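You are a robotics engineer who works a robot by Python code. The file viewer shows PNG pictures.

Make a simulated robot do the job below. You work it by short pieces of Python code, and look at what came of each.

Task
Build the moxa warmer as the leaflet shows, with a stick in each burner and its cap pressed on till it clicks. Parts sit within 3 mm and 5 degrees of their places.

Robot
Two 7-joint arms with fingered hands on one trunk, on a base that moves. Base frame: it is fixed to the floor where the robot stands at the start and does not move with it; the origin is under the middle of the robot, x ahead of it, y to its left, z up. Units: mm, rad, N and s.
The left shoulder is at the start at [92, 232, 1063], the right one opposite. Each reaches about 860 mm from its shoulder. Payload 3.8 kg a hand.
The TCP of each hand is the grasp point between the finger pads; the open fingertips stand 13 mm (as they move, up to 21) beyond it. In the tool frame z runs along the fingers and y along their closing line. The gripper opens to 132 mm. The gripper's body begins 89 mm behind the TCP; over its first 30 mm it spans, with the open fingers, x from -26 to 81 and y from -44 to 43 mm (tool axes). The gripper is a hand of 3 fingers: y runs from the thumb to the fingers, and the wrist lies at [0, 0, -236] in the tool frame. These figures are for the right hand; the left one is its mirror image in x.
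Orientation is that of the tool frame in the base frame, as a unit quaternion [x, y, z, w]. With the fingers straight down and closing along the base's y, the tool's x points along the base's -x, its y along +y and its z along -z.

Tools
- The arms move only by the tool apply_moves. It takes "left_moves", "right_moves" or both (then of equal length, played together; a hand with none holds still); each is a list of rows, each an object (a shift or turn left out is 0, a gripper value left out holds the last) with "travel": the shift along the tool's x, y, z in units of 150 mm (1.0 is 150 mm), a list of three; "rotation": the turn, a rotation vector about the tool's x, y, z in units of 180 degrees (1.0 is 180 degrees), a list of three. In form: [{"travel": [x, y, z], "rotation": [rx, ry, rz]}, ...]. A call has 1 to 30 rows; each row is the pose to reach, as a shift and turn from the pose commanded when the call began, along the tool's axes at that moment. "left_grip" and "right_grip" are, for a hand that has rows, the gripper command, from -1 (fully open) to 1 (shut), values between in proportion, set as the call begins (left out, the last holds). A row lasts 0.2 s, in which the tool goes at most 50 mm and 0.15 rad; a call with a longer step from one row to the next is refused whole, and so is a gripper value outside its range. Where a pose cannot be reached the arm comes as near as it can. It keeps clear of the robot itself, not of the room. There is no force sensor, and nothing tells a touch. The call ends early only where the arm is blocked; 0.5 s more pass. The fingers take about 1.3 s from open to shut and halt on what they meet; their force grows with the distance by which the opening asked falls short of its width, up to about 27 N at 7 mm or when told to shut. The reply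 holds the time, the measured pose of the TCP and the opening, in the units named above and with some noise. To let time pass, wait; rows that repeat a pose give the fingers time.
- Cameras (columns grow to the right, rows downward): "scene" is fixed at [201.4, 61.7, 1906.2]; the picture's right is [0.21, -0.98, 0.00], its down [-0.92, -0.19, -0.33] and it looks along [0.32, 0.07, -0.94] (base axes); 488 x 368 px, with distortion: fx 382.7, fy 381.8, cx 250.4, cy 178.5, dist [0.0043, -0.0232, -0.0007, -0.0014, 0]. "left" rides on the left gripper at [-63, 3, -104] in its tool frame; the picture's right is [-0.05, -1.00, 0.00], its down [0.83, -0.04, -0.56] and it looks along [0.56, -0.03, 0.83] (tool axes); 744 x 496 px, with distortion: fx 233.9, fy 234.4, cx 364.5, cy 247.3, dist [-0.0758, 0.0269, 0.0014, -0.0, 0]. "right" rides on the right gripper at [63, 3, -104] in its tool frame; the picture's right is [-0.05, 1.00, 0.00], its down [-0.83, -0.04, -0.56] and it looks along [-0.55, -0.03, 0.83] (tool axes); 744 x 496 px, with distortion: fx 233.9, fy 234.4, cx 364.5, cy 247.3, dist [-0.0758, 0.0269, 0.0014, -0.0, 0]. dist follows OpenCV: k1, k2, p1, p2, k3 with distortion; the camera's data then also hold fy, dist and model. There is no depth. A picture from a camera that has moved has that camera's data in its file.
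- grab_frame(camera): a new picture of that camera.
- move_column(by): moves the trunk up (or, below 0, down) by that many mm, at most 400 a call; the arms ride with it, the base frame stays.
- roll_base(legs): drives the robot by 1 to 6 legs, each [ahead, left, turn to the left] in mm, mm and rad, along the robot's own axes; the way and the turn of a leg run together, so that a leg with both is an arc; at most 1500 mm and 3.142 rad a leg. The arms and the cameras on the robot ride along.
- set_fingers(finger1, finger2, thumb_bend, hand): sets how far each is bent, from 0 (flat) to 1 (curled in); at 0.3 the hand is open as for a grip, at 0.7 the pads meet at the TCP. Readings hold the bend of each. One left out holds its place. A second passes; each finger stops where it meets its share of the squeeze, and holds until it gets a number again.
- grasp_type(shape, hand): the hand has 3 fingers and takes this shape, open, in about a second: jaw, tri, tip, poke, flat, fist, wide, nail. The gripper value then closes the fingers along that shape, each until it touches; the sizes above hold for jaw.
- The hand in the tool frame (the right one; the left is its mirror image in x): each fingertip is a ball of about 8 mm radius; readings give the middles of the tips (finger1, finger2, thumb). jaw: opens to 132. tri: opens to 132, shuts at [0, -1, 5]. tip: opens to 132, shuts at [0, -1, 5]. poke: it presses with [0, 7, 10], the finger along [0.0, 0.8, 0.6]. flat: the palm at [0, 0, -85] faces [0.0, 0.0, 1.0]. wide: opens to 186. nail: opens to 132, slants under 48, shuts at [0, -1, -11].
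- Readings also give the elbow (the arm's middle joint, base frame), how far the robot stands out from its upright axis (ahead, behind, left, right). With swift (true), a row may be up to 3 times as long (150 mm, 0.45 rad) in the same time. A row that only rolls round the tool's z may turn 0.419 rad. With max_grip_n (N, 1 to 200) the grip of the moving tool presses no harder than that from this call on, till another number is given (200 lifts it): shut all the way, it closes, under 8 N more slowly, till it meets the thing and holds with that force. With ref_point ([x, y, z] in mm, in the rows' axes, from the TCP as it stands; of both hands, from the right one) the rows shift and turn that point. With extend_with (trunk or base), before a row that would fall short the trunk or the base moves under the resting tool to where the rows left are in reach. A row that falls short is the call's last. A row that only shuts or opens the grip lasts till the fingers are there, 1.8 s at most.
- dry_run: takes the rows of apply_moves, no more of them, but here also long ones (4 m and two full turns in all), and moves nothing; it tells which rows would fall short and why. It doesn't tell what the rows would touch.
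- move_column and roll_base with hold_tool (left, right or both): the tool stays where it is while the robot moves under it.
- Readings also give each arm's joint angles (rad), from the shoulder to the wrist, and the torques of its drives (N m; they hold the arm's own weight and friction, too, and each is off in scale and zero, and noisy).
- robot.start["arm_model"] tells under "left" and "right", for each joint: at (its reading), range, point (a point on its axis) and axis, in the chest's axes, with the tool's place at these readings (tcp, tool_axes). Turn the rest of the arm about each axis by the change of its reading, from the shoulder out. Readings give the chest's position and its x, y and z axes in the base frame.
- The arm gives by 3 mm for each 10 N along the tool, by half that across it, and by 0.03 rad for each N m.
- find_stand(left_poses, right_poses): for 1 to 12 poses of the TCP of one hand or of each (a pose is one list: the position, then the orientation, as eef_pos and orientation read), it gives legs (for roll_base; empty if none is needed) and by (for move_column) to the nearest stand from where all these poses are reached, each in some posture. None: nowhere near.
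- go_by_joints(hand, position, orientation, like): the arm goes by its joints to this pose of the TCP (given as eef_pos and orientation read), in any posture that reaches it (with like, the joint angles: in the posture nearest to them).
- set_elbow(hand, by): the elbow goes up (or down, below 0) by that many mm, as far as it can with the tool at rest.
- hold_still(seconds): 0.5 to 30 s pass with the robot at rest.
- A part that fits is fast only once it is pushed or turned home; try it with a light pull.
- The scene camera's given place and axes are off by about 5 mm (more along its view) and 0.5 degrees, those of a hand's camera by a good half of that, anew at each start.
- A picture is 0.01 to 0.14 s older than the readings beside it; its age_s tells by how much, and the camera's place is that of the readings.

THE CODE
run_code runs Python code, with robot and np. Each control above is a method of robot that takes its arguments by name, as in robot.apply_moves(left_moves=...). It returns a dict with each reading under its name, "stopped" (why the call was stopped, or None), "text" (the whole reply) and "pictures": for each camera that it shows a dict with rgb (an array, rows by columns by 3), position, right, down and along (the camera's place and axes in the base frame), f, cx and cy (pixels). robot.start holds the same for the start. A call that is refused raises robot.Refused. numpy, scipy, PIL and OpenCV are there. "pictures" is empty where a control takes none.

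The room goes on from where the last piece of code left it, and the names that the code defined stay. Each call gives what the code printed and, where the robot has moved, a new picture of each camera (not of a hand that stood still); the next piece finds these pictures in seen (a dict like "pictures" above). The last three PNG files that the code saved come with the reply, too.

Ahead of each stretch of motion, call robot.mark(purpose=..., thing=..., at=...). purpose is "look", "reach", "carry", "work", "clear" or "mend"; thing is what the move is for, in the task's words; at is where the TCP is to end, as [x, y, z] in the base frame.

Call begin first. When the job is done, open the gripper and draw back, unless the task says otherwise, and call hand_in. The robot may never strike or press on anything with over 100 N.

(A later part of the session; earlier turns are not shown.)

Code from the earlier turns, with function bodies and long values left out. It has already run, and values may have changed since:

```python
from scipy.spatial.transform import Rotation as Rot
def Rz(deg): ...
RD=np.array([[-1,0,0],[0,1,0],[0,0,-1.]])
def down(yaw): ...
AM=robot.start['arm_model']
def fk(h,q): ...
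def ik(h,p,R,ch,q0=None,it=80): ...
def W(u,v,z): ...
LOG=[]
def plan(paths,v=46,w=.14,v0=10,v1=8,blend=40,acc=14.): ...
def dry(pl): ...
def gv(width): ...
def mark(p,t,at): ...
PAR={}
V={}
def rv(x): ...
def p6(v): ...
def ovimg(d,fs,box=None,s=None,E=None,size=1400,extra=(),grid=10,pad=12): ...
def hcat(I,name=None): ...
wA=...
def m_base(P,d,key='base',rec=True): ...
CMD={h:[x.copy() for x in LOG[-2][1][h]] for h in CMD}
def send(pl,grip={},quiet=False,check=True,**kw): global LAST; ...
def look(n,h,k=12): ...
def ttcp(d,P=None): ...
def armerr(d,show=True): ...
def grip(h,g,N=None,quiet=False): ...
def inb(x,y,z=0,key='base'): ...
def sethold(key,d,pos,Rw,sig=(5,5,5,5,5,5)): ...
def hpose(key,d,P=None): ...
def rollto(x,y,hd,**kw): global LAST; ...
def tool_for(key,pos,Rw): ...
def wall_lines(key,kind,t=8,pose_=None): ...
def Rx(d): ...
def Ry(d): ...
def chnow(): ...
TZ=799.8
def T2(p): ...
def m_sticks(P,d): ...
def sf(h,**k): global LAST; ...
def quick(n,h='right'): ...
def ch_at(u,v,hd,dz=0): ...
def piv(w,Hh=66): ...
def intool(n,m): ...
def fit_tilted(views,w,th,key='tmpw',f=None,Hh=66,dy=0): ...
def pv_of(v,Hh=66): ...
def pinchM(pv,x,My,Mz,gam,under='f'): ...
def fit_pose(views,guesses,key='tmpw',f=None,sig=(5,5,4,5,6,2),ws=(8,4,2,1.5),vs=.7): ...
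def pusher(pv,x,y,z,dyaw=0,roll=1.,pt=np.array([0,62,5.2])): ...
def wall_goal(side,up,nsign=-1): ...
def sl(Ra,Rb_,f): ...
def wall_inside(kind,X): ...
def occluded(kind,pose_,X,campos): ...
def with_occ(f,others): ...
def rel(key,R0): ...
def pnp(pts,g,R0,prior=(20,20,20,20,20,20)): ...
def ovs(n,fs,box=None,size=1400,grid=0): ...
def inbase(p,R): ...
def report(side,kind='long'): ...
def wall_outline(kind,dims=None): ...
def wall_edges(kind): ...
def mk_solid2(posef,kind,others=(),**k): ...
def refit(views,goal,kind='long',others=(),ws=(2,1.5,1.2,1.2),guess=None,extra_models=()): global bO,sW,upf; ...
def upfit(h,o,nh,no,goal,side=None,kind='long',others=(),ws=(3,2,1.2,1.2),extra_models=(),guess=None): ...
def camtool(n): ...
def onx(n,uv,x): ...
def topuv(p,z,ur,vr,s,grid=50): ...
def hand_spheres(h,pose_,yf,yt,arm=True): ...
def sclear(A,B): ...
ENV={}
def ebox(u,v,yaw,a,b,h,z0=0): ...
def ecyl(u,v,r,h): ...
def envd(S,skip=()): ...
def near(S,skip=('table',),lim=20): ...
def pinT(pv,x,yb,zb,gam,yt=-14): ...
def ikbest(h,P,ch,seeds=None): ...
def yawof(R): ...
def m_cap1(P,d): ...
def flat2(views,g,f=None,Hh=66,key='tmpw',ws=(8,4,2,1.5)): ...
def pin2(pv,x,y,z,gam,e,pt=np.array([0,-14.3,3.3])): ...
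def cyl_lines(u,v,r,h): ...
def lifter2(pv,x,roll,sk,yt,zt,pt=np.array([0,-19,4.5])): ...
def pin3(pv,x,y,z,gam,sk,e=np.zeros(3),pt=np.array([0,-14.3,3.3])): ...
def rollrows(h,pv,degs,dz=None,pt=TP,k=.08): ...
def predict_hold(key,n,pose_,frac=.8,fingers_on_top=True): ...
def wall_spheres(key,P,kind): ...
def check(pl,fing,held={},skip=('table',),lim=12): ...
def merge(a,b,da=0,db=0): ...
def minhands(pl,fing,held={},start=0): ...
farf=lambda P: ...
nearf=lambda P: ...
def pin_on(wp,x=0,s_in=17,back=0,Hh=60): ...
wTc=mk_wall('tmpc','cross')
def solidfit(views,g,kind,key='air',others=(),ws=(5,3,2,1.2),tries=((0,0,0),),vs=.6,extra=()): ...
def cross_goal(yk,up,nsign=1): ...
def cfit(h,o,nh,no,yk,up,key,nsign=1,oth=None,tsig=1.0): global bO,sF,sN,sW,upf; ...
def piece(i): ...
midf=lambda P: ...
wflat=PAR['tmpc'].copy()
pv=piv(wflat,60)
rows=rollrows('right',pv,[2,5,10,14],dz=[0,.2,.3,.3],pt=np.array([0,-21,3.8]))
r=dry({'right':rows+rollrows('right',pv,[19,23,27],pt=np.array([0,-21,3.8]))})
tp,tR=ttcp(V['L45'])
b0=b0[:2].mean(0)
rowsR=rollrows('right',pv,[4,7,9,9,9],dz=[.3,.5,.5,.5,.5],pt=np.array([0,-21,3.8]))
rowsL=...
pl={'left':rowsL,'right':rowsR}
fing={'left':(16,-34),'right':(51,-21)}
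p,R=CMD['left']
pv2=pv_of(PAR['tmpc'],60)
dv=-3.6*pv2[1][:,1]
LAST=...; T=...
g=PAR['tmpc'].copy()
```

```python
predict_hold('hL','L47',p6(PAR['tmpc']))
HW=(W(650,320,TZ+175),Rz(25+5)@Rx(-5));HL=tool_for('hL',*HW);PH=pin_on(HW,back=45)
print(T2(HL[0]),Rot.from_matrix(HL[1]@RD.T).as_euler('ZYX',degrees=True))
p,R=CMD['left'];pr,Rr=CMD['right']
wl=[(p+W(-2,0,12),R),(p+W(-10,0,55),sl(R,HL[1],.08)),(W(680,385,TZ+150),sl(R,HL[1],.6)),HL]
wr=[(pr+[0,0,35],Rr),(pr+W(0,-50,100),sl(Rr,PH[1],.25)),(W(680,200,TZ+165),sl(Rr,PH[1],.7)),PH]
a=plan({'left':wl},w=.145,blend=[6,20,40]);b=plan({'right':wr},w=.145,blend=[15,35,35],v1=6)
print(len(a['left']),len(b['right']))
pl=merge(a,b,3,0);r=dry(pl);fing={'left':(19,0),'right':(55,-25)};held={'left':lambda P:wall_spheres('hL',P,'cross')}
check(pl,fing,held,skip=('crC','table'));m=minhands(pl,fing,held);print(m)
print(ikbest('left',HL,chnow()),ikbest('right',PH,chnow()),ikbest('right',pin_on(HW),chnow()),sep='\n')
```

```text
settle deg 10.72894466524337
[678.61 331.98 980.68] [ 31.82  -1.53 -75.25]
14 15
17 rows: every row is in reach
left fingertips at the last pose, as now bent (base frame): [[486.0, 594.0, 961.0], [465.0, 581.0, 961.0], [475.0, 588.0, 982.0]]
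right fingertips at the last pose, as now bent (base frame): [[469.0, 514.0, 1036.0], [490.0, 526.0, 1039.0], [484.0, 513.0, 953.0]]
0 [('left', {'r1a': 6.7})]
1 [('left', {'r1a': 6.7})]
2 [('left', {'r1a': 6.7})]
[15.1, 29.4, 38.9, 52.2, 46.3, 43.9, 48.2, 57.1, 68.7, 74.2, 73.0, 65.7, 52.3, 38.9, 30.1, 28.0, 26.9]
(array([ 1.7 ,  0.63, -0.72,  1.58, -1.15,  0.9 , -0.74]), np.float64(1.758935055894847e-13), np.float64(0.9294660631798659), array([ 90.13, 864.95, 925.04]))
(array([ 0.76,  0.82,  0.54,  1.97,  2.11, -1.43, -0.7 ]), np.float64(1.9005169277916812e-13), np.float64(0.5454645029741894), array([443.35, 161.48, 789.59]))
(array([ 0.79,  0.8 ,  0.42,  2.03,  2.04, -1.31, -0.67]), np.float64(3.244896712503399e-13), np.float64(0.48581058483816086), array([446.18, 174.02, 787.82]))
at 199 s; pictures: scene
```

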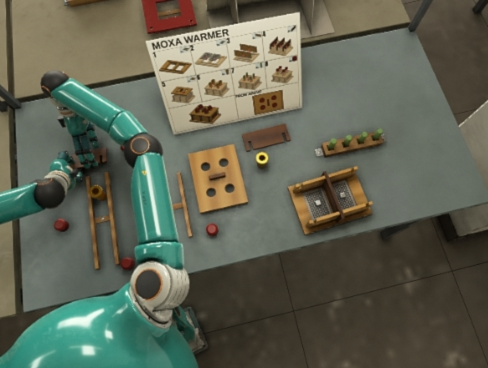

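```python
last={}
for r,c in LOG[-75:]:
    for h in('left','right'):
        q=np.array(r[h+'_joint angles'])
        if h in last and np.abs(q-last[h]).max()>.35:
            z=c[h][1][:,2];print(h[0],'pitch %.0f'%np.degrees(np.arcsin(-z[2])),'z %.0f'%c[h][0][2],'elbow',np.round(T2(np.array(r[h+'_elbow']))),q)
        last[h]=q
```

```text
l pitch 50 z 995 elbow [ 622.  231. 1097.] [ 1.95  1.17 -0.97  1.96 -1.22  1.13 -0.19]
r pitch 90 z 842 elbow [ 420. -489. 1058.] [ 1.97  0.79 -1.2   0.85  1.53 -1.64 -1.19]
r pitch 90 z 828 elbow [ 464. -419. 1040.] [ 2.14  0.58 -1.21  0.34  1.49 -1.67 -1.43]
r pitch 89 z 814 elbow [ 464. -422. 1031.] [ 2.11  0.58 -1.17  0.37  1.44 -1.67 -0.86]
r pitch 58 z 816 elbow [ 386. -541.  998.] [ 1.88  0.98 -1.14  1.5   0.99 -1.44 -0.07]
r pitch 89 z 834 elbow [ 442. -471. 1020.] [ 2.04  0.74 -1.07  0.94  1.44 -1.77 -0.33]
l pitch 50 z 995 elbow [ 560.  217. 1077.] [ 1.85  1.59 -0.76  2.09 -0.92  1.22 -0.41]
l pitch 55 z 929 elbow [ 641.   27. 1041.] [ 2.01  0.94 -1.01  1.29 -1.3   1.32 -0.53]
r pitch 88 z 814 elbow [ 433. -603. 1007.] [ 1.96  0.74 -1.07  1.19  1.42 -1.75 -0.96]
l pitch 55 z 832 elbow [631. -77. 999.] [ 1.97  0.58 -1.07  0.93 -1.35  1.23 -0.78]
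r pitch 89 z 813 elbow [ 432. -608. 1014.] [ 1.97  0.76 -1.01  0.75  1.37 -1.7  -1.07]
l pitch 74 z 893 elbow [ 625.  -57. 1112.] [ 2.31  0.74 -1.24  2.15 -1.55  1.63 -0.55]
r pitch 44 z 878 elbow [ 275. -731.  972.] [ 1.46  1.25 -0.59  1.52  2.2  -1.67 -1.3 ]
l pitch 90 z 909 elbow [ 612.  111. 1115.] [ 2.27  1.26 -1.43  1.66 -1.28  1.64  1.39]
r pitch 45 z 923 elbow [ 461. -552. 1019.] [ 2.02  0.56 -0.83  0.77  1.96 -1.62 -1.21]
l pitch 89 z 829 elbow [ 634.  419. 1089.] [ 2.2   1.15 -1.57  1.53 -1.34  1.48  2.79]
l pitch 87 z 814 elbow [ 613.  412. 1161.] [ 2.51  1.15 -2.    1.86 -1.22  1.21  3.01]
l pitch 89 z 815 elbow [ 601.  395. 1184.] [ 2.66  1.09 -2.22  1.8  -1.08  1.08  3.01]
l pitch 40 z 875 elbow [ 622.  252. 1112.] [ 2.37  0.65 -1.59  2.1  -2.06  0.54  2.44]
r pitch 72 z 877 elbow [ 180. -405. 1092.] [ 1.97  1.74 -1.22  2.12  1.72 -1.86  0.53]
l pitch 81 z 856 elbow [ 600.  460. 1160.] [ 2.54  1.31 -1.82  2.14 -1.25  1.14  1.59]
r pitch 45 z 973 elbow [ 326. -371. 1052.] [ 1.95  1.24 -0.98  1.45  2.34 -1.49 -1.07]
l pitch 44 z 934 elbow [ 612.  441. 1138.] [ 2.39  1.24 -1.57  2.19 -1.41  0.62  0.21]
l pitch 42 z 975 elbow [ 581.  517. 1126.] [ 2.31  1.49 -1.4   2.26 -1.02  0.72 -0.24]
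r pitch 90 z 934 elbow [ 178. -405. 1100.] [ 1.96  1.73 -1.06  1.88  1.89 -1.77 -1.31]
l pitch 48 z 850 elbow [ 479.  658. 1121.] [ 2.42  0.54 -1.66  1.89 -2.1   1.29  1.79]
r pitch 89 z 840 elbow [ 626.   63. 1049.] [ 2.    1.1  -1.21  1.5   1.64 -1.66 -1.9 ]
at 199 s; pictures: none, as the robot has not moved
```

```python
def pathik(h,rows,ch=None,q=None,show=True):
    ch=ch or chnow();q=np.array(LAST[h+'_joint angles']) if q is None else q;lo,hi=np.array(AM[h]['range']).T;E=[];M=[]
    for P in rows:
        q,e,m,el=ik(h,*P,ch,q,it=22);E.append(T2(el));M.append(m if e<1 else -e)
    if show:print(h,'elbow z',np.round(np.array(E)[:,2]),'end',np.round(E[-1]),'minmargin %.2f'%min(M),q)
    return q
for z in(175,215):
    HW=(W(650,320,TZ+z),Rz(25+5)@Rx(-5));HL=tool_for('hL',*HW);PH=pin_on(HW,back=45)
    wl=[(p+W(-2,0,12),R),(p+W(-10,0,55),sl(R,HL[1],.08)),(W(680,385,TZ+z-35),sl(R,HL[1],.6)),HL]
    wr=[(pr+[0,0,35],Rr),(pr+W(0,-50,100),sl(Rr,PH[1],.25)),(W(680,200,TZ+z-10),sl(Rr,PH[1],.7)),PH]
    a=plan({'left':wl},w=.145,blend=[6,20,40]);b=plan({'right':wr},w=.145,blend=[15,35,35],v1=6);pl=merge(a,b,3,0)
    pathik('left',pl['left']);pathik('right',pl['right'])
```

```text
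left elbow z [1093. 1092. 1091. 1098. 1109. 1111. 1107. 1098. 1086. 1077. 1077. 1090. 1077. 1026.  995.  981.  975.] end [446. 768. 975.] minmargin 0.48 [ 1.84  0.76 -0.97  1.59 -0.87  0.73 -0.88]
right elbow z [1081. 1098. 1100. 1100. 1093. 1077. 1051. 1017.  977.  934.  892.  853.  822.  803.  794.  791.  790.] end [470. -42. 790.] minmargin 0.15 [ 0.76  0.82  0.54  1.97  2.11 -1.42 -0.7 ]
left elbow z [1093. 1092. 1091. 1098. 1109. 1113. 1111. 1106. 1100. 1096. 1096. 1096. 1074. 1039. 1013.  999.  994.] end [451. 764. 994.] minmargin 0.49 [ 1.9   0.76 -0.93  1.57 -0.88  0.78 -0.8 ]
right elbow z [1081. 1098. 1100. 1100. 1095. 1083. 1060. 1029.  992.  950.  908.  870.  839.  821.  811.  809.  808.] end [493. -39. 808.] minmargin 0.14 [ 0.85  0.86  0.56  1.97  2.12 -1.43 -0.6 ]
at 199 s; pictures: none, as the robot has not moved
```

```python
def ik_el(h,P,ch,q0,zel):
    m=AM[h];pc=ch[1].T@(P[0]-ch[0]);Rc=ch[1].T@P[1]
    def res(q):
        X,Q,pts,_=fk(h,q);return np.r_[(pc-X),300*Rot.from_matrix(Rc@Q.T).as_rotvec(),.2*((ch[1]@pts[3]+ch[0])[2]-zel),.01*(q-q0)]
    from scipy.optimize import least_squares
    s=least_squares(res,q0);q=s.x;lo,hi=np.array(m['range']).T
    return q,np.linalg.norm(s.fun[:6]),np.minimum(q-lo,hi-q).min(),T2(ch[1]@fk(h,q)[2][3]+ch[0])
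def pathel(h,rows,zel,ch=None,q=None,step=1):
    ch=ch or chnow();q=np.array(LAST[h+'_joint angles']) if q is None else q
    for i,P in enumerate(rows):
        q,e,m,el=ik_el(h,P,ch,q,zel)
        if i%step==0 or i==len(rows)-1:print(h[0],i,q,'e%.1f m%.2f'%(e,m),np.round(el))
    return q
z=190
HW=(W(650,320,TZ+z),Rz(25+5)@Rx(-5));HL=tool_for('hL',*HW);PH=pin_on(HW,back=45)
wr=[(pr+[0,0,35],Rr),(pr+W(0,-50,100),sl(Rr,PH[1],.25)),(W(680,200,TZ+z-10),sl(Rr,PH[1],.7)),PH]
b=plan({'right':wr},w=.145,blend=[15,35,35],v1=6)
for ze in(1080,1000):pathel('right',b['right'],ze,step=2)
```

```text
r 0 [ 2.23  0.88 -1.74  0.9   2.21 -1.76 -2.3 ] e0.0 m0.25 [ 630.  144. 1080.]
r 2 [ 2.2   0.97 -1.57  0.85  2.23 -1.88 -2.23] e0.0 m0.13 [ 628.  114. 1080.]
r 4 [ 2.15  1.14 -1.48  0.89  2.4  -1.9  -2.08] e0.0 m0.10 [ 618.   61. 1080.]
r 6 [ 2.07  1.39 -1.44  1.15  2.63 -1.77 -1.91] e0.0 m0.23 [ 586.  -15. 1080.]
r 8 [ 1.94  1.64 -1.36  1.41  2.84 -1.59 -1.8 ] e0.0 m0.02 [ 534.  -82. 1080.]
r 10 [ 1.53  1.83 -1.04  1.64  3.06 -1.36 -1.75] e0.0 m-0.20 [ 484. -121. 1080.]
r 12 [ 0.09  1.87  0.32  1.8   3.29 -1.08 -1.77] e0.0 m-0.43 [ 451. -139. 1080.]
r 14 [-0.36  1.85  0.74  1.9   3.39 -0.94 -1.81] e0.0 m-0.53 [ 439. -146. 1080.]
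r 0 [ 1.9   0.8  -0.89  0.89  1.59 -2.08 -2.19] e0.0 m-0.07 [ 635.  143. 1000.]
r 2 [ 1.87  0.82 -0.63  0.84  1.55 -2.21 -2.1 ] e0.0 m-0.20 [ 635.  130. 1000.]
r 4 [ 1.81  0.96 -0.52  0.88  1.8  -2.21 -1.89] e0.0 m-0.20 [ 629.   82. 1000.]
r 6 [ 1.65  1.23 -0.59  1.13  2.25 -1.98 -1.65] e0.0 m0.03 [ 598.   -5. 1000.]
r 8 [ 1.34  1.46 -0.44  1.38  2.55 -1.73 -1.52] e0.0 m0.28 [ 545.  -80. 1000.]
r 10 [ 0.87  1.58 -0.1   1.61  2.77 -1.43 -1.46] e0.0 m0.10 [ 491. -126. 1000.]
r 12 [ 0.45  1.6   0.2   1.83  2.93 -1.09 -1.44] e0.0 m-0.07 [ 453. -150. 1000.]
r 14 [ 0.3   1.6   0.31  1.94  3.01 -0.92 -1.45] e0.0 m-0.15 [ 438. -158. 1000.]
at 199 s; pictures: none, as the robot has not moved
```

```python
z=190
HW=(W(665,310,TZ+z),Rz(25-4)@Rx(-32));HL=tool_for('hL',*HW);PH=pin_on(HW,back=45)
print(T2(HL[0]),T2(HL[0]-236*HL[1][:,2]),Rot.from_matrix(HL[1]@RD.T).as_euler('ZYX',degrees=True))
wr=[(pr+[0,0,35],Rr),(pr+W(0,-50,100),sl(Rr,PH[1],.25)),(W(690,205,TZ+z),sl(Rr,PH[1],.7)),PH]
wl=[(p+W(-2,0,12),R),(p+W(-10,0,55),sl(R,HL[1],.08)),(W(690,385,TZ+z-45),sl(R,HL[1],.55)),HL]
a=plan({'left':wl},w=.145,blend=[6,20,40]);b=plan({'right':wr},w=.145,blend=[15,35,35],v1=6)
for ze in(1070,1010):pathel('right',b['right'],ze,step=3)
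for ze in(1080,1000):pathel('left',a['left'],ze,step=3)
pathik('left',a['left']);pathik('right',b['right'])
```

```text
[695.25 318.99 990.76] [702.49 549.51 940.74] [  23.32   -0.53 -102.24]
r 0 [ 2.19  0.88 -1.64  0.9   2.13 -1.79 -2.28] e0.0 m0.21 [ 632.  141. 1070.]
r 3 [ 2.11  1.06 -1.32  0.94  2.13 -1.91 -2.02] e0.0 m0.09 [ 625.   81. 1070.]
r 6 [ 1.97  1.39 -1.12  1.27  2.34 -1.76 -1.62] e0.0 m0.24 [ 584.  -22. 1070.]
r 9 [ 1.54  1.72 -0.69  1.62  2.52 -1.49 -1.28] e0.0 m0.34 [ 508. -106. 1070.]
r 12 [ 0.4   1.8   0.48  1.88  2.56 -1.11 -0.91] e0.0 m0.31 [ 453. -141. 1070.]
r 14 [ 0.11  1.79  0.78  1.96  2.51 -0.99 -0.76] e0.0 m0.35 [ 441. -148. 1070.]
r 0 [ 1.94  0.83 -1.    0.89  1.68 -2.03 -2.19] e0.0 m-0.02 [ 635.  140. 1010.]
r 3 [ 1.87  0.93 -0.67  0.93  1.69 -2.16 -1.93] e0.0 m-0.15 [ 632.   98. 1010.]
r 6 [ 1.68  1.24 -0.55  1.26  2.07 -1.96 -1.47] e0.0 m0.05 [ 598.   -6. 1010.]
r 9 [ 1.25  1.51 -0.17  1.6   2.32 -1.65 -1.11] e0.0 m0.36 [ 529.  -96. 1010.]
r 12 [ 0.76  1.6   0.3   1.9   2.34 -1.26 -0.71] e0.0 m0.53 [ 478. -135. 1010.]
r 14 [ 0.64  1.6   0.42  1.99  2.29 -1.14 -0.56] e0.0 m0.52 [ 467. -142. 1010.]
l 0 [ 2.3   0.5  -1.57  1.67 -2.16  1.25  1.59] e0.0 m0.67 [ 488.  657. 1080.]
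l 3 [ 2.23  0.76 -1.47  1.94 -2.33  1.02  1.51] e0.0 m0.53 [ 461.  737. 1080.]
l 6 [ 2.19  0.97 -1.55  2.06 -2.62  0.52  1.56] e0.0 m0.24 [ 422.  796. 1080.]
l 9 [ 2.2   1.01 -1.69  1.92 -4.58  0.19  3.33] e0.0 m-1.72 [ 415.  805. 1080.]
l 12 [ 2.25  0.82 -1.87  1.58 -5.3   0.76  3.96] e0.0 m-2.43 [ 451.  755. 1080.]
l 15 [ 2.31  0.6  -2.04  1.27 -5.26  1.17  3.99] e0.0 m-2.40 [ 479.  692. 1080.]
l 0 [ 2.04  0.46 -1.25  1.66 -2.35  1.48  1.4 ] e0.0 m0.51 [ 491.  665. 1000.]
l 3 [ 1.96  0.69 -1.15  1.94 -2.39  1.22  1.28] e0.0 m0.47 [ 465.  739. 1000.]
l 6 [ 1.89  0.92 -1.18  2.05 -2.42  0.68  1.15] e0.0 m0.45 [ 422.  803. 1000.]
l 9 [ 1.87  0.98 -1.26  1.92 -1.75  0.1   0.33] e0.0 m0.59 [ 409.  819. 1000.]
l 12 [ 1.94  0.83 -1.4   1.58 -2.74 -0.55  1.21] e0.0 m0.12 [ 441.  779. 1000.]
l 15 [ 2.    0.66 -1.49  1.27 -2.68 -0.94  1.13] e0.0 m0.18 [ 470.  729. 1000.]
left elbow z [1100. 1109. 1111. 1103. 1077. 1029.  984.  962.  966. 1013. 1078. 1083. 1080. 1075. 1070. 1067.] end [ 478.  702. 1067.] minmargin 0.43 [ 2.26  0.62 -1.94  1.27 -2.21 -1.12  0.88]
right elbow z [1080. 1099. 1106. 1109. 1109. 1101. 1089. 1074. 1060. 1043. 1012.  985.  968.  958.  952.] end [ 497. -117.  952.] minmargin 0.22 [ 0.86  1.39  0.39  2.01  2.1  -1.34 -0.4 ]
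at 199 s; pictures: none, as the robot has not moved
```

```python
def pin_m(wp,mis,x=0,s_in=17,back=0,Hh=60,ip=0):
    R0=wp[1]@Rz(ip)@Rx(-mis)@np.c_[[-1,0,0],[0,0,1],[0,1,0]]
    c=wp[0]+wp[1]@np.array([x,-Hh/2+s_in-back,-4]);return c-R0@[0,0,4.7],R0
z=175
HW=(W(665,320,TZ+z),Rz(25-4)@Rx(-14));HL=tool_for('hL',*HW);PH=pin_m(HW,12,back=45)
print(T2(HL[0]),T2(HL[0]-236*HL[1][:,2]),Rot.from_matrix(HL[1]@RD.T).as_euler('ZYX',degrees=True),Rot.from_matrix(PH[1]@RD.T).as_euler('ZYX',degrees=True))
wr=[(pr+[0,0,35],Rr),(pr+W(0,-50,100),sl(Rr,PH[1],.25)),(W(690,215,TZ+z),sl(Rr,PH[1],.7)),PH]
Rm=Rz(25+35)@Rx(-52)@RD
wl=[(p+W(-2,0,12),R),(p+W(-10,0,55),sl(R,Rm,.15)),(W(695,385,TZ+z-50),Rm),HL]
a=plan({'left':wl},w=.145,blend=[6,20,40]);b=plan({'right':wr},w=.145,blend=[15,35,35],v1=6)
for ze in(1070,990):pathel('right',b['right'],ze,step=3)
for ze in(1080,1000):pathel('left',a['left'],ze,step=3)
pathik('left',a['left']);pathik('right',b['right'])
```

```text
[695.19 328.15 979.13] [ 702.72  562.84 1002.78] [ 23.04  -1.22 -84.25] [21.  0. 64.]
r 0 [ 2.19  0.89 -1.63  0.9   2.13 -1.79 -2.28] e0.0 m0.21 [ 632.  140. 1070.]
r 3 [ 2.11  1.07 -1.33  0.93  2.15 -1.91 -2.04] e0.0 m0.09 [ 625.   80. 1070.]
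r 6 [ 1.98  1.4  -1.18  1.27  2.4  -1.73 -1.67] e0.0 m0.28 [ 583.  -23. 1070.]
r 9 [ 1.54  1.73 -0.78  1.64  2.61 -1.4  -1.39] e0.0 m0.25 [ 505. -109. 1070.]
r 12 [ 0.04  1.8   0.67  1.91  2.69 -0.96 -1.12] e0.0 m0.17 [ 441. -148. 1070.]
r 14 [-0.24  1.77  0.93  2.01  2.66 -0.81 -1.01] e0.0 m0.20 [ 426. -155. 1070.]
r 0 [ 1.87  0.77 -0.79  0.89  1.5  -2.12 -2.19] e0.0 m-0.11 [634. 147. 990.]
r 3 [ 1.81  0.85 -0.44  0.92  1.52 -2.26 -1.93] e0.0 m-0.25 [633. 112. 990.]
r 6 [ 1.61  1.19 -0.43  1.25  2.04 -1.99 -1.47] e0.0 m0.02 [600.  -0. 990.]
r 9 [ 1.15  1.47 -0.12  1.61  2.33 -1.6  -1.15] e0.0 m0.41 [527. -97. 990.]
r 12 [ 0.58  1.55  0.35  1.94  2.38 -1.13 -0.83] e0.0 m0.49 [ 463. -144.  990.]
r 14 [ 0.43  1.55  0.48  2.05  2.34 -0.99 -0.7 ] e0.0 m0.47 [ 447. -153.  990.]
l 0 [ 2.3   0.5  -1.57  1.66 -2.15  1.26  1.58] e0.0 m0.67 [ 489.  656. 1080.]
l 3 [ 2.24  0.71 -1.42  1.85 -2.14  1.09  1.23] e0.0 m0.66 [ 467.  723. 1080.]
l 6 [ 2.2   0.88 -1.39  1.9  -1.91  0.76  0.71] e0.0 m0.62 [ 439.  773. 1080.]
l 9 [ 2.19  0.95 -1.44  1.79 -1.21  0.46 -0.18] e0.0 m0.72 [ 427.  790. 1080.]
l 12 [ 2.22  0.86 -1.61  1.55  0.04  0.58 -1.52] e0.0 m0.75 [ 443.  767. 1080.]
l 15 [ 2.26  0.73 -1.75  1.31  0.42  0.9  -1.89] e0.0 m0.70 [ 465.  728. 1080.]
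l 0 [ 2.04  0.46 -1.25  1.66 -2.35  1.49  1.39] e0.0 m0.51 [ 492.  664. 1000.]
l 3 [ 1.98  0.63 -1.1   1.85 -2.26  1.33  1.05] e0.0 m0.60 [ 474.  721. 1000.]
l 6 [ 1.92  0.79 -1.03  1.89 -2.    1.02  0.57] e0.0 m0.62 [ 448.  769. 1000.]
l 9 [ 1.9   0.86 -1.03  1.78 -1.5   0.75 -0.08] e0.0 m0.73 [ 434.  789. 1000.]
l 12 [ 1.93  0.81 -1.15  1.54 -0.63  0.67 -1.03] e0.0 m0.97 [ 444.  775. 1000.]
l 15 [ 1.97  0.7  -1.24  1.31 -0.21  0.87 -1.49] e0.0 m1.00 [ 463.  742. 1000.]
left elbow z [1100. 1109. 1112. 1107. 1102. 1096. 1092. 1088. 1076. 1052. 1021.  988.  960.  941.  932.  928.] end [460. 722. 928.] minmargin 0.59 [ 1.74  0.56 -0.8   1.3  -0.74  1.   -1.17]
right elbow z [1081. 1099. 1105. 1107. 1104. 1093. 1075. 1055. 1033. 1004.  970.  942.  922.  910.  903.] end [ 479. -116.  903.] minmargin 0.21 [ 0.72  1.25  0.45  2.06  2.06 -1.27 -0.47]
at 199 s; pictures: none, as the robot has not moved
```

```python
z=195
HW=(W(665,320,TZ+z),Rz(25-4)@Rx(-15));HL=tool_for('hL',*HW);PH=pin_m(HW,12,back=48)
wr=[(pr+[0,0,35],Rr),(pr+W(0,-50,105),sl(Rr,PH[1],.25)),(W(690,210,TZ+z),sl(Rr,PH[1],.7)),PH]
wl=[(p+W(-2,0,12),R),(p+W(-10,0,55),sl(R,Rm,.15)),(W(695,385,TZ+z-55),Rm),HL]
a=plan({'left':wl},w=.145,blend=[6,20,40]);b=plan({'right':wr},w=.145,blend=[15,35,35],v1=6)
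pl=merge(a,b,2,0);r=dry(pl);assert 'every row' in r['text']
fing={'left':(19,0),'right':(50,-28)};held={'left':lambda P:wall_spheres('hL',P,'cross')}
check(pl,fing,held,skip=('crC','table'));m=minhands(pl,fing,held);print(m);assert min(m[1:])>15
mark('carry','cross wall',HL[0])
sf('right',finger1=.385,finger2=.365,thumb_bend=.59) if False else None
send(pl)
print(T2(np.array(LAST['left_elbow'])),T2(np.array(LAST['right_elbow'])))
look('L48','left',6);look('R81','right',6)
g=hpose('hL',V['L48'])
ovimg(V['L48'],[],box=(200,60,560,420),grid=20,extra=wall_lines('hL','cross',pose_=g),size=900).save('a.png');ovimg(V['R81'],[],box=(200,60,560,420),grid=20,extra=wall_lines('hL','cross',pose_=g),size=900).save('b.png')
```

```text
18 rows: every row is in reach
left fingertips at the last pose, as now bent (base frame): [[504.0, 592.0, 980.0], [482.0, 583.0, 980.0], [491.0, 592.0, 1000.0]]
right fingertips at the last pose, as now bent (base frame): [[467.0, 537.0, 1060.0], [489.0, 547.0, 1062.0], [492.0, 506.0, 986.0]]
0 [('left', {'r1a': 6.7})]
1 [('left', {'r1a': 6.7})]
[12.2, 28.8, 40.8, 43.3, 53.4, 64.3, 74.2, 85.5, 96.9, 102.6, 99.5, 85.4, 68.4, 53.6, 43.1, 38.4, 36.2, 35.3]
left pos [490.9 591.7 998.9] dp [-0.45  0.42 -0.05] drot [-0.18 -0.08  0.16] w 8.5 tips [[-12.7, 19.7, 6.7], [11.4, 20.4, 6.3], [-0.3, 0.6, -0.1]] q [ 1.78  0.59 -0.82  1.31 -0.68  0.98 -1.17] tau [18.69, 3.51, 6.87, 2.78, 0.76, -0.48, 0.12]
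right pos [ 491.6  509.7 1009.1] dp [ 1.16 -1.48  0.24] drot [-0.05 -0.37 -0.13] w 70.4 tips [[11.9, 59.4, 5.8], [-11.6, 63.3, 5.8], [0.1, -23.3, 4.2]] q [ 1.76  2.08 -1.1   2.09  2.87 -0.81 -1.15] tau [4.4, 4.66, 5.32, -2.39, 0.7, 0.35, 0.05]
[463.4  723.77 941.5 ] [ 414.17 -143.48 1120.8 ]
L48 cam-tcp [ 491.36  592.88 1000.89] -cmd [0.01 1.61 1.94] [-0.21 -0.13  0.13]
R81 cam-tcp [ 491.84  510.44 1009.23] -cmd [ 1.4  -0.74  0.37] [ 0.01 -0.18  0.03]
at 203 s; pictures: scene, right, left, a.png, b.png
```

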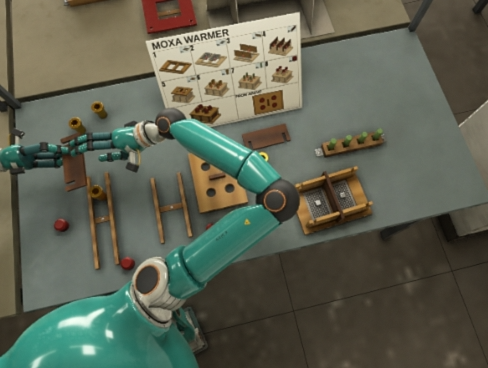

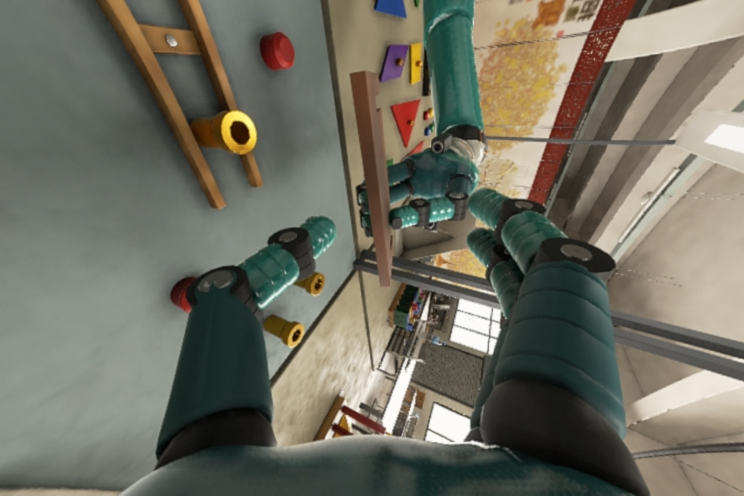

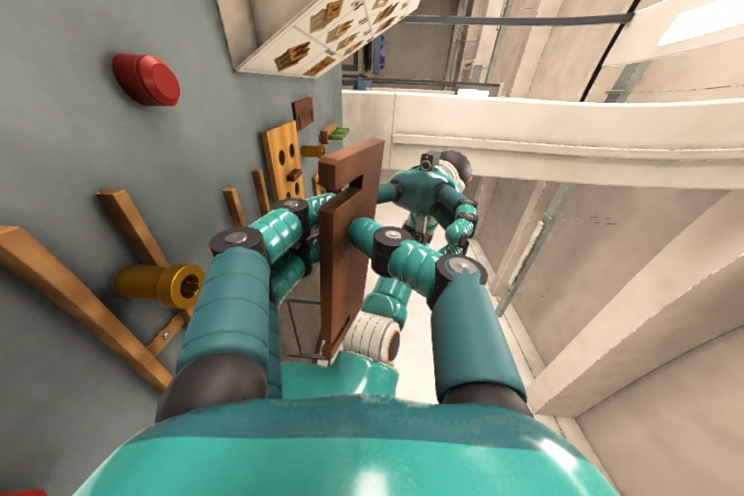

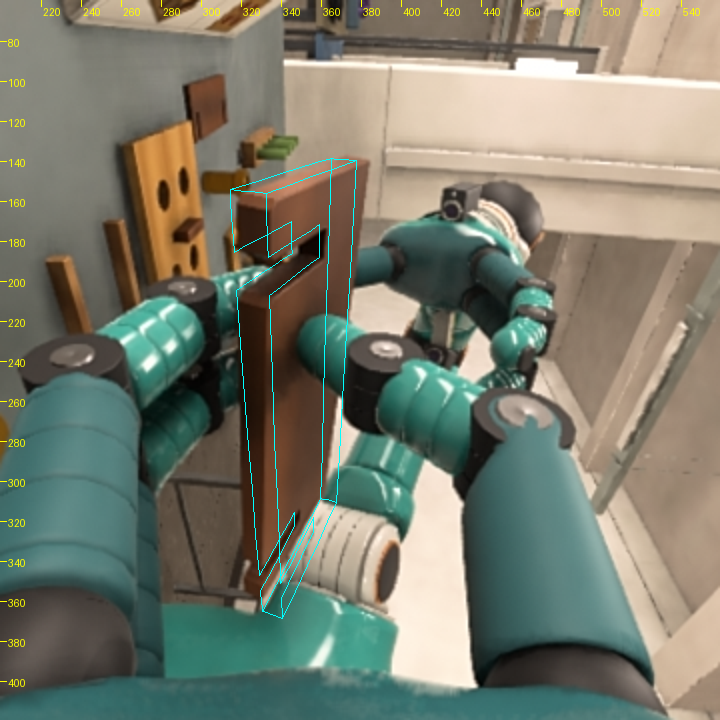

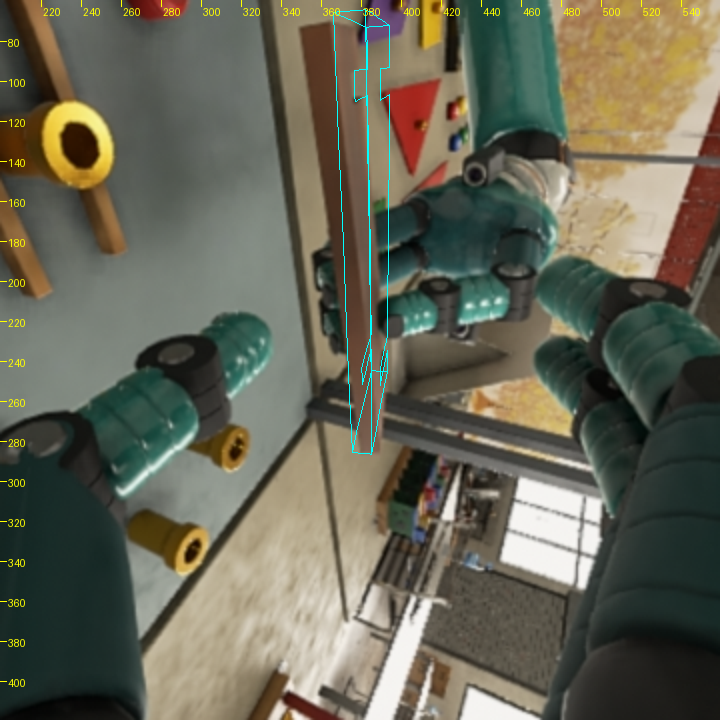

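```python
x=pnp([('R81',(-72.15,-30,-8),(350,73)),('R81',(-72.15,-30,0),(365,70)),('R81',(72.15,-30,-8),(380.5,286)),('R81',(72.15,-30,0),(390,285.5)),('L48',(72.15,-30,0),(383,140.5)),('L48',(72.15,28,0),(336,158)),('L48',(72.15,28,-8),(318,156))],np.r_[g[0],0,0,0],g[1])
po,S=solidfit(['L48','R81'],(x[:3],g[1]@rv(x[3:])),'cross',ws=(4,2,1.5,1.2))
print(Rot.from_matrix(po[1]).as_euler('ZYX',degrees=True))
hcat([ovs('L48',[S],box=(260,100,460,400),size=900),ovs('R81',[S],box=(290,40,490,340),size=900)]).save('a.png')
eR,_=armerr(V['R81'])
for mis in(12,16):
    P=pin_m(po,mis,s_in=16);dry({'right':plan({'right':[P]},v=18)['right']})
```

```text
pnp [468.07 572.37 993.62  -1.92  -4.77   1.82] res [-0.58 -0.58  0.36 -0.59  0.32 -0.55  0.53  0.08 -0.39 -1.57  0.02  0.72  0.04 -0.94]
inliers 216 shift [-0.25 -1.27 -0.23] rot [-0.86  0.11  0.05]
L48 tips in wall [ 42.39  10.27 -13.94  18.3   10.95 -13.18  31.06   9.21   6.92]
R81 tips in wall [ -9.55 -51.78  53.86  14.19 -51.94  55.82  -4.75 -66.55 -28.24]
[ 24.23  -4.   -18.14]
R81 true [ 491.55  510.02 1009.99] err [ 1.11 -1.16  1.14] [ 0.07 -0.21  0.05]
3 rows: every row is in reach
right fingertips at the last pose, as now bent (base frame): [[447.0, 579.0, 1045.0], [468.0, 591.0, 1050.0], [481.0, 547.0, 974.0]]
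3 rows: every row is in reach
right fingertips at the last pose, as now bent (base frame): [[446.0, 582.0, 1043.0], [467.0, 594.0, 1048.0], [481.0, 546.0, 975.0]]
at 203 s; pictures: scene, a.png
```

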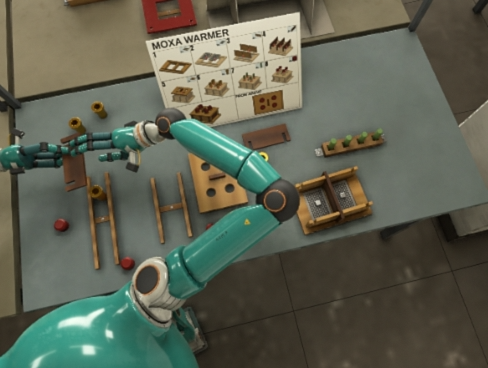

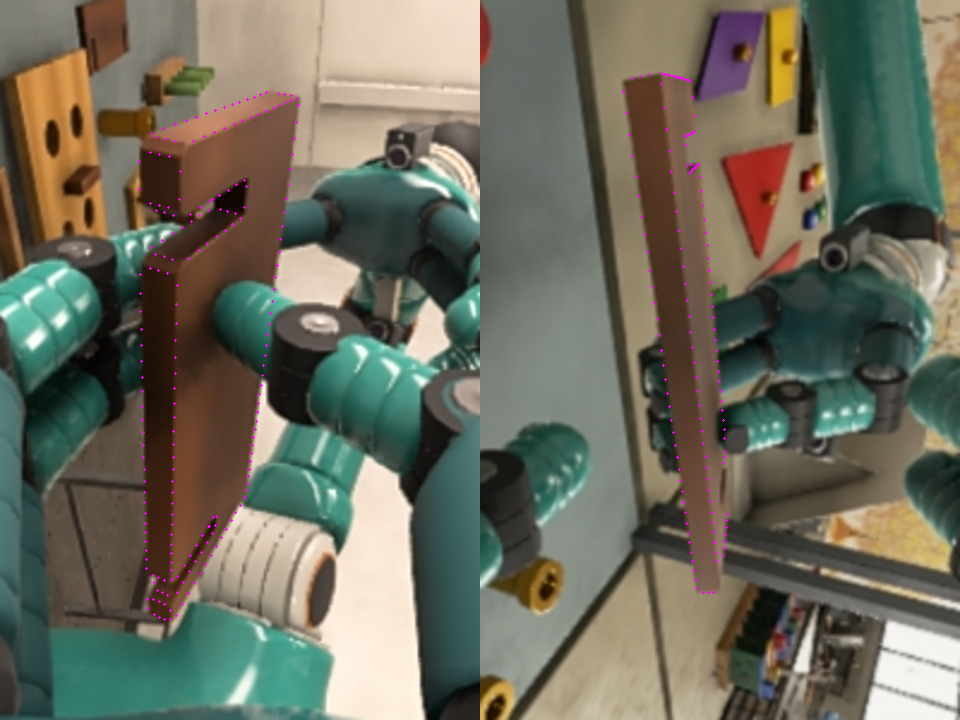

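```python
P=pin_m(po,9,s_in=16.5);P=(P[0]-eR,P[1])
pl=plan({'right':[P]},v=16,v1=4);r=dry(pl);assert 'every row' in r['text']
mark('reach','cross wall',P[0])
send(pl,grip={'right':gv(34)},max_grip_n=12,quiet=True)
print(LAST['right_fingertips'])
grip('right',1,N=12)
T=np.array(LAST['right_fingertips']);assert T[:2,1].mean()-T[2,1]>18
mark('clear','cross wall',CMD['left'][0])
sf('left',finger1=.41,finger2=.41,thumb_bend=.55)
look('R82','right',6);look('L49','left',6)
g2=(po[0],po[1]);po2,S=solidfit(['L49','R82'],g2,'cross',ws=(6,3,1.5,1.2),tries=((0,0,0),(-4,0,0),(-8,0,0),(4,0,0)))
sethold('hR',V['R82'],*po2)
hcat([ovs('L49',[S],box=(260,100,460,400),size=900),ovs('R82',[S],box=(270,20,470,360),size=900)]).save('a.png')
```

```text
4 rows: every row is in reach
right fingertips at the last pose, as now bent (base frame): [[447.0, 578.0, 1045.0], [468.0, 590.0, 1051.0], [479.0, 550.0, 972.0]]
[[12.2, 26.8, 5.1], [-12.0, 28.9, 4.5], [0.5, -25.3, 3.9]]
right pos [474.3 554.9 995.5] dp [-0.29 -0.62  0.34] drot [ 0.18 -0.01  0.02] w 3.8 tips [[11.5, 9.7, 5.6], [-12.0, 10.1, 5.1], [-0.3, -12.3, 4.8]] q [ 1.74  1.94 -1.05  2.11  2.73 -0.7  -1.09] tau [5.48, 5.4, 5.51, -2.22, 0.52, 0.5, 0.09]
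sf {'finger1': 0.41, 'finger2': 0.41, 'thumb_bend': 0.55} None [ 46.6   7.3  46.3   8.2 -28.3   6. ] [0.47, 0.46, 0.59]
R82 cam-tcp [474.22 555.27 994.22] -cmd [-0.37 -0.25 -0.95] [ 0.16 -0.03 -0.06]
L49 cam-tcp [490.55 592.57 999.25] -cmd [-0.8   1.29  0.3 ] [-0.22  0.05  0.18]
inliers 178 shift [-0.99  0.78 -2.18] rot [-8.63  0.66 -0.19]
L49 tips in wall [ 40.38  25.35 -34.06  16.11  24.17 -33.26  32.27 -12.58  31.  ]
R82 tips in wall [-13.68 -12.81   5.98  12.02 -11.39   6.71  -0.5  -13.19 -15.25]
at 207 s; pictures: scene, right, left, a.png
```

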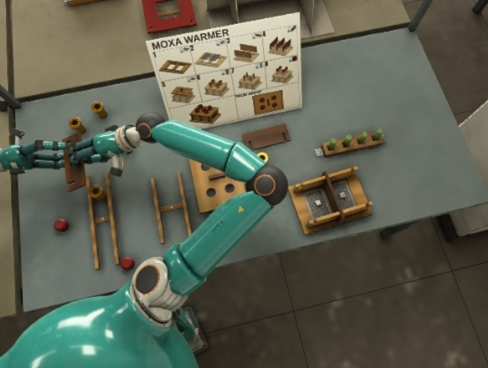

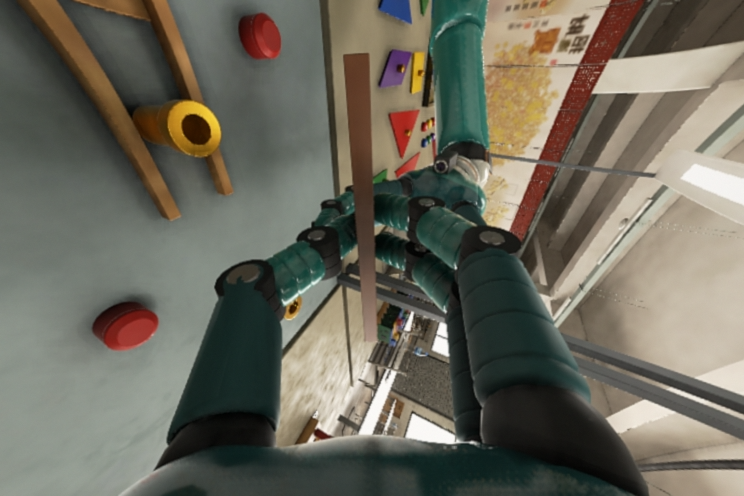

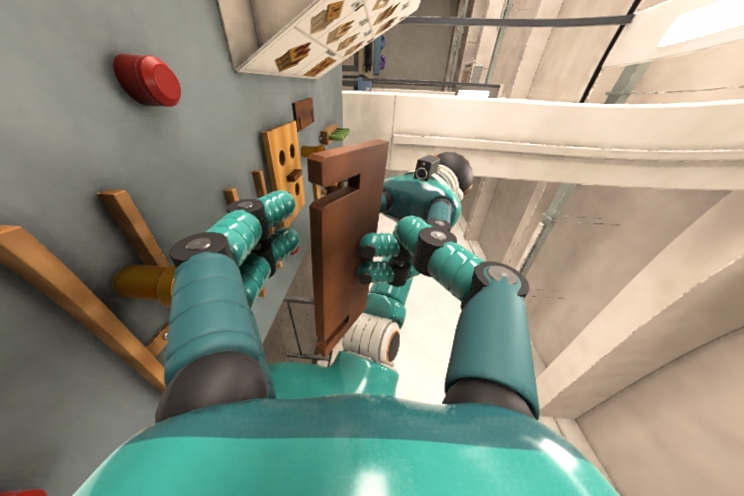

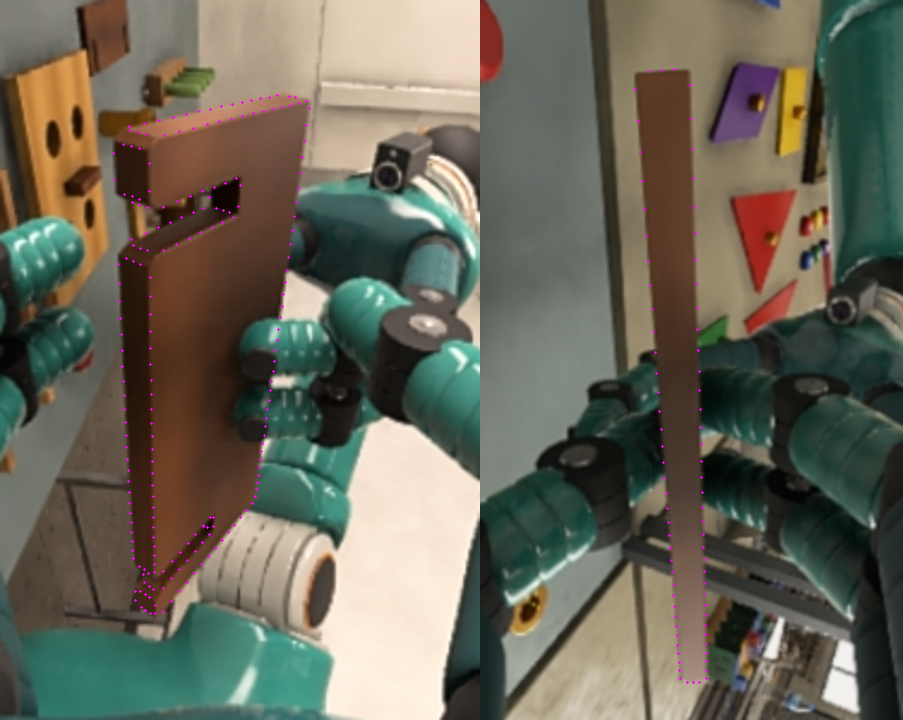

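```python
ENV.pop('crC',None);ENV.pop('leaf',None)
LEAF=[781.,0.,59.]
def leafd(S):
    Q=np.array([T2(s[:3]) for s in S]);a=np.radians(LEAF[2]);d=-(Q[:,0]-LEAF[0]-LEAF[1]*(Q[:,1]+200))*np.sin(a)+(Q[:,2]-TZ)*np.cos(a)
    dv=np.maximum(0,np.maximum(-343-Q[:,1],Q[:,1]-77));return np.round((np.hypot(np.maximum(d,0),dv)-S[:,3]).min(),1)
wA_=np.r_[PAR['crA'][:4],0,0];pvA=piv(wA_,60);print(T2(pvA[0]),T2(pvA[0]+pvA[1]@[10,0,0]))
PTA=np.array([0,-26,4.])
for x in(15,25):
  for ro in(0,23):
    L=lifter2(pvA,x,ro,0,-6-.08*ro,9,pt=PTA);A=hand_spheres('left',L,50,-26);print(x,ro,leafd(A),near(A,skip=('table','crA')))
    for y,z in((78,12),(45,11.5)):
        B=hand_spheres('right',pinT(pvA,-34,y,z,45),33,-14);print('   ',y,sclear(A,B),near(B,skip=('table','crA')))
tasks=[('ins','right',tool_for('hR',*cross_goal(-78,0))),('insup','right',tool_for('hR',*cross_goal(-78,90))),('lift','left',lifter2(pvA,20,24,0,-8,9,pt=PTA)),('pin','right',pinT(pvA,-34,60,12,45)),('insL','left',(inb(0,78,48),down(29))),('lid','left',(W(603,-28,TZ+35),down(25+90))),('lid2','left',(inb(0,0,90),down(29))),('b1','left',(W(900,285,TZ+48),Rz(25)@Ry(-10)@RD)),('b2','left',(W(860,357,TZ+48),down(25))),('bL','left',(inb(-28,-42,120),down(25))),('stick','right',(W(616,-529,TZ+65),down(25)))]
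for st in((150,-40,-20),(150,-90,-20),(150,-60,-10),(150,-130,-10)):
    ch=ch_at(*st);print(st,[(nm,float(round(r[2],2)) if r[1]<.5 else 'X%.0f'%r[1]) for nm,h,P in tasks for r in[ikbest(h,P,ch)]])
```

```text
[ 732.39 -203.27  799.8 ] [ 731.99 -193.28  799.8 ]
15 0 32.2 {'bur0': 9.4}
    78 (np.float64(1.2), 10, 6) {}
    45 (np.float64(0.5), 11, 9) {}
15 23 8.7 {'leaflet': 7.0}
    78 (np.float64(3.9), 6, 5) {}
    45 (np.float64(1.1), 9, 7) {}
25 0 32.5 {'bur0': 7.1}
    78 (np.float64(11.2), 10, 6) {}
    45 (np.float64(10.4), 11, 9) {}
25 23 9.1 {'leaflet': 7.4}
    78 (np.float64(13.6), 6, 5) {}
    45 (np.float64(11.0), 9, 7) {}
(150, -40, -20) [('ins', 0.3), ('insup', 0.33), ('lift', 0.4), ('pin', 0.38), ('insL', 0.54), ('lid', 0.3), ('lid2', 0.45), ('b1', 0.59), ('b2', 0.46), ('bL', 0.38), ('stick', 0.48)]
(150, -90, -20) [('ins', 0.24), ('insup', 0.36), ('lift', 0.44), ('pin', 0.42), ('insL', 0.51), ('lid', 0.21), ('lid2', 0.47), ('b1', 0.59), ('b2', 0.45), ('bL', 0.41), ('stick', 0.49)]
(150, -60, -10) [('ins', 0.16), ('insup', 0.26), ('lift', 0.24), ('pin', 0.22), ('insL', 0.53), ('lid', 0.43), ('lid2', 0.43), ('b1', 0.58), ('b2', 0.45), ('bL', 0.35), ('stick', 0.47)]
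(150, -130, -10) [('ins', 0.08), ('insup', 0.2), ('lift', 0.38), ('pin', 0.3), ('insL', 0.52), ('lid', 0.31), ('lid2', 0.47), ('b1', 0.56), ('b2', 'X15'), ('bL', 0.4), ('stick', 0.48)]
at 207 s; pictures: none, as the robot has not moved
```

```python
ST=(150,-40,-20)
def tostand(P,st):
    X,Y,H=LAST['robot x, y, heading'];D=Rz(np.degrees(H)-(st[2]+25));return np.array([X,Y,0])+D@(P[0]-W(st[0],st[1],0)),D@P[1]
RF=tostand(tool_for('hR',*cross_goal(-78,100)),ST);LF=tostand(lifter2(pvA,25,-.6,0,-6,100,pt=PTA),ST);print(T2(RF[0]),T2(LF[0]))
p,R=CMD['left'];pr,Rr=CMD['right']
Rm=Rz(25+55)@Rx(-45)@RD
wl=[(p+R@[0,0,-40],R),(W(690,450,TZ+170),Rm),LF];wr=[(pr+Rr@[0,0,-22],Rr),RF]
a=plan({'left':wl},w=.2,blend=[20,50]);b=plan({'right':wr},w=.13,blend=15);pl=merge(a,b,0,0);print(len(a['left']),len(b['right']));r=dry(pl)
fing={'left':(56,-34),'right':(10,-12)};held={'right':lambda P:wall_spheres('hR',P,'cross')}
check(pl,fing,held);m=minhands(pl,fing,held);print(m);pathik('left',pl['left']);pathik('right',pl['right'])
def rollcheck(poses,st,fing,held={},n=12):
    X,Y,H=LAST['robot x, y, heading'];e=W(st[0],st[1],0);a=np.radians(st[2]+25)-H;d=e-[X,Y,0];out={}
    for f in np.linspace(0,1,n):
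        c=Rz(np.degrees(a*f/2-a/2))@d*(np.sin(a*f/2)/np.sin(a/2) if abs(a)>1e-4 else f);D=Rz(np.degrees(a*f))
        for h,P in poses.items():
            Q=(np.array([X,Y,0])+c+D@(P[0]-[X,Y,0]),D@P[1]);S=hand_spheres(h,Q,*fing[h])
            if h in held:S=np.r_[S,held[h](Q)]
            for k,v in near(S,lim=45).items():out[h[0]+k]=min(v,out.get(h[0]+k,99))
        out['umax']=max(out.get('umax',0),round(T2(np.array([X,Y,0])+c)[0]))
    return out
print(rollcheck({'left':LF,'right':RF},ST,fing,held))
```

```text
[622.93 225.56 958.8 ] [678.83 562.61 903.53]
17 13
17 rows: every row is in reach
left fingertips at the last pose, as now bent (base frame): [[346.0, 761.0, 896.0], [367.0, 750.0, 896.0], [389.0, 822.0, 899.0]]
right fingertips at the last pose, as now bent (base frame): [[454.0, 461.0, 954.0], [465.0, 483.0, 954.0], [478.0, 464.0, 955.0]]
[30.9, 51.3, 62.8, 73.2, 84.1, 97.7, 113.6, 131.6, 154.1, 178.6, 190.3, 200.6, 210.6, 216.7, 224.8, 228.3, 230.5]
left elbow z [ 941.  943.  965. 1002. 1050. 1098. 1126. 1138. 1136. 1132. 1129. 1127. 1126. 1128. 1130. 1133. 1136.] end [ 439.  743. 1136.] minmargin 0.46 [ 2.42  0.84 -1.58  1.38 -1.21  1.55  1.43]
right elbow z [1099. 1099. 1104. 1109. 1112. 1114. 1116. 1117. 1119. 1124. 1133. 1140. 1144. 1145. 1145. 1145. 1145.] end [ 533.  -55. 1145.] minmargin 0.18 [ 2.52  1.58 -1.49  2.08  2.05 -1.7  -0.95]
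{'umax': 179, 'lleaflet': 38.7, 'rfarw': 38.6, 'rmidw': 40.4, 'rnearw': 38.6, 'lbur0': 38.3}
at 207 s; pictures: scene
```

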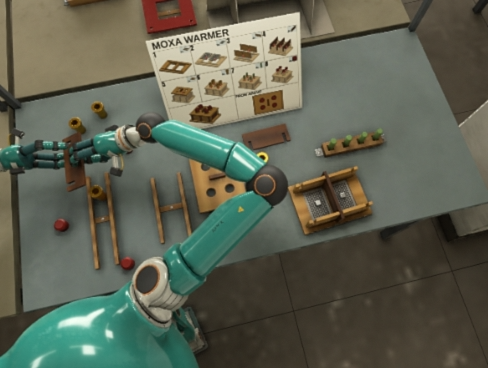

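```python
mark('carry','cross wall',tool_for('hR',*cross_goal(-78,100))[0])
send(pl,swift=True)
xy=W(ST[0],ST[1],0);rollto(xy[0],xy[1],25+ST[2])
X,Y,H=LAST['robot x, y, heading'];print(T2(np.array([X,Y,0])),np.degrees(H)-25)
print(T2(CMD['left'][0]),T2(CMD['right'][0]))
look('R83','right',8);look('L50','left',8)
g=hpose('hR',V['R83'])
ovimg(V['R83'],[m_base],box=(100,0,644,420),grid=20,extra=wall_lines('hR','cross',pose_=g)).save('a.png')
ovimg(V['L50'],[m_base,wA],box=(100,0,644,420),grid=20,extra=wall_lines('hR','cross',pose_=g)).save('b.png')
```

```text
left pos [377.6 796.3 903.8] dp [ 0.14 -0.49  0.27] drot [-0.31 -0.26  0.13] w 75.1 tips [[-11.5, 55.7, 4.6], [11.7, 54.8, 5.1], [-0.2, -34.4, 3.8]] q [ 2.56  0.83 -1.81  1.39 -1.06  1.42  1.37] tau [18.38, 3.59, 5.25, -2.3, 0.04, 0.09, 0.12]
right pos [468.9 466.4 960.5] dp [-0.34 -1.29  1.7 ] drot [-0.03  0.23  0.14] w 4.1 tips [[11.4, 10.1, 4.4], [-12.7, 11.4, 5.4], [0.1, -10.4, 3.7]] q [ 2.11  1.53 -0.99  2.08  2.01 -1.84 -0.87] tau [8.43, 2.87, 4.96, -2.28, 0.08, 0.06, 0.07]
None [157.3, 25.8, 0.083] [641.0, 287.0, 366.0, 559.0]
sync left [719.95 133.12 903.74] vs CMD [ 342.49 -663.66    0.21] [ -0.11  -0.07 -36.94] vs meas [0.35 0.82 0.04] res 0.8277524545687243
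sync right [ 595.91 -185.6   958.9 ] vs CMD [ 126.67 -653.29    0.1 ] [  0.14   0.17 -36.71] vs meas [-0.49  0.2   0.  ] res 1.2175958601911816
[153.47 -43.1    0.  ] -20.244450300414165
[ 708.75 -183.61  903.74] [ 461.64 -420.05  958.9 ]
R83 cam-tcp [ 596.3  -186.83  958.71] -cmd [ 0.38 -1.23 -0.2 ] [ 0.06  0.1  -0.03]
L50 cam-tcp [720.28 134.5  903.79] -cmd [0.33 1.38 0.05] [ 0.03 -0.04  0.04]
at 215 s; pictures: scene, right, left, a.png, b.png
```

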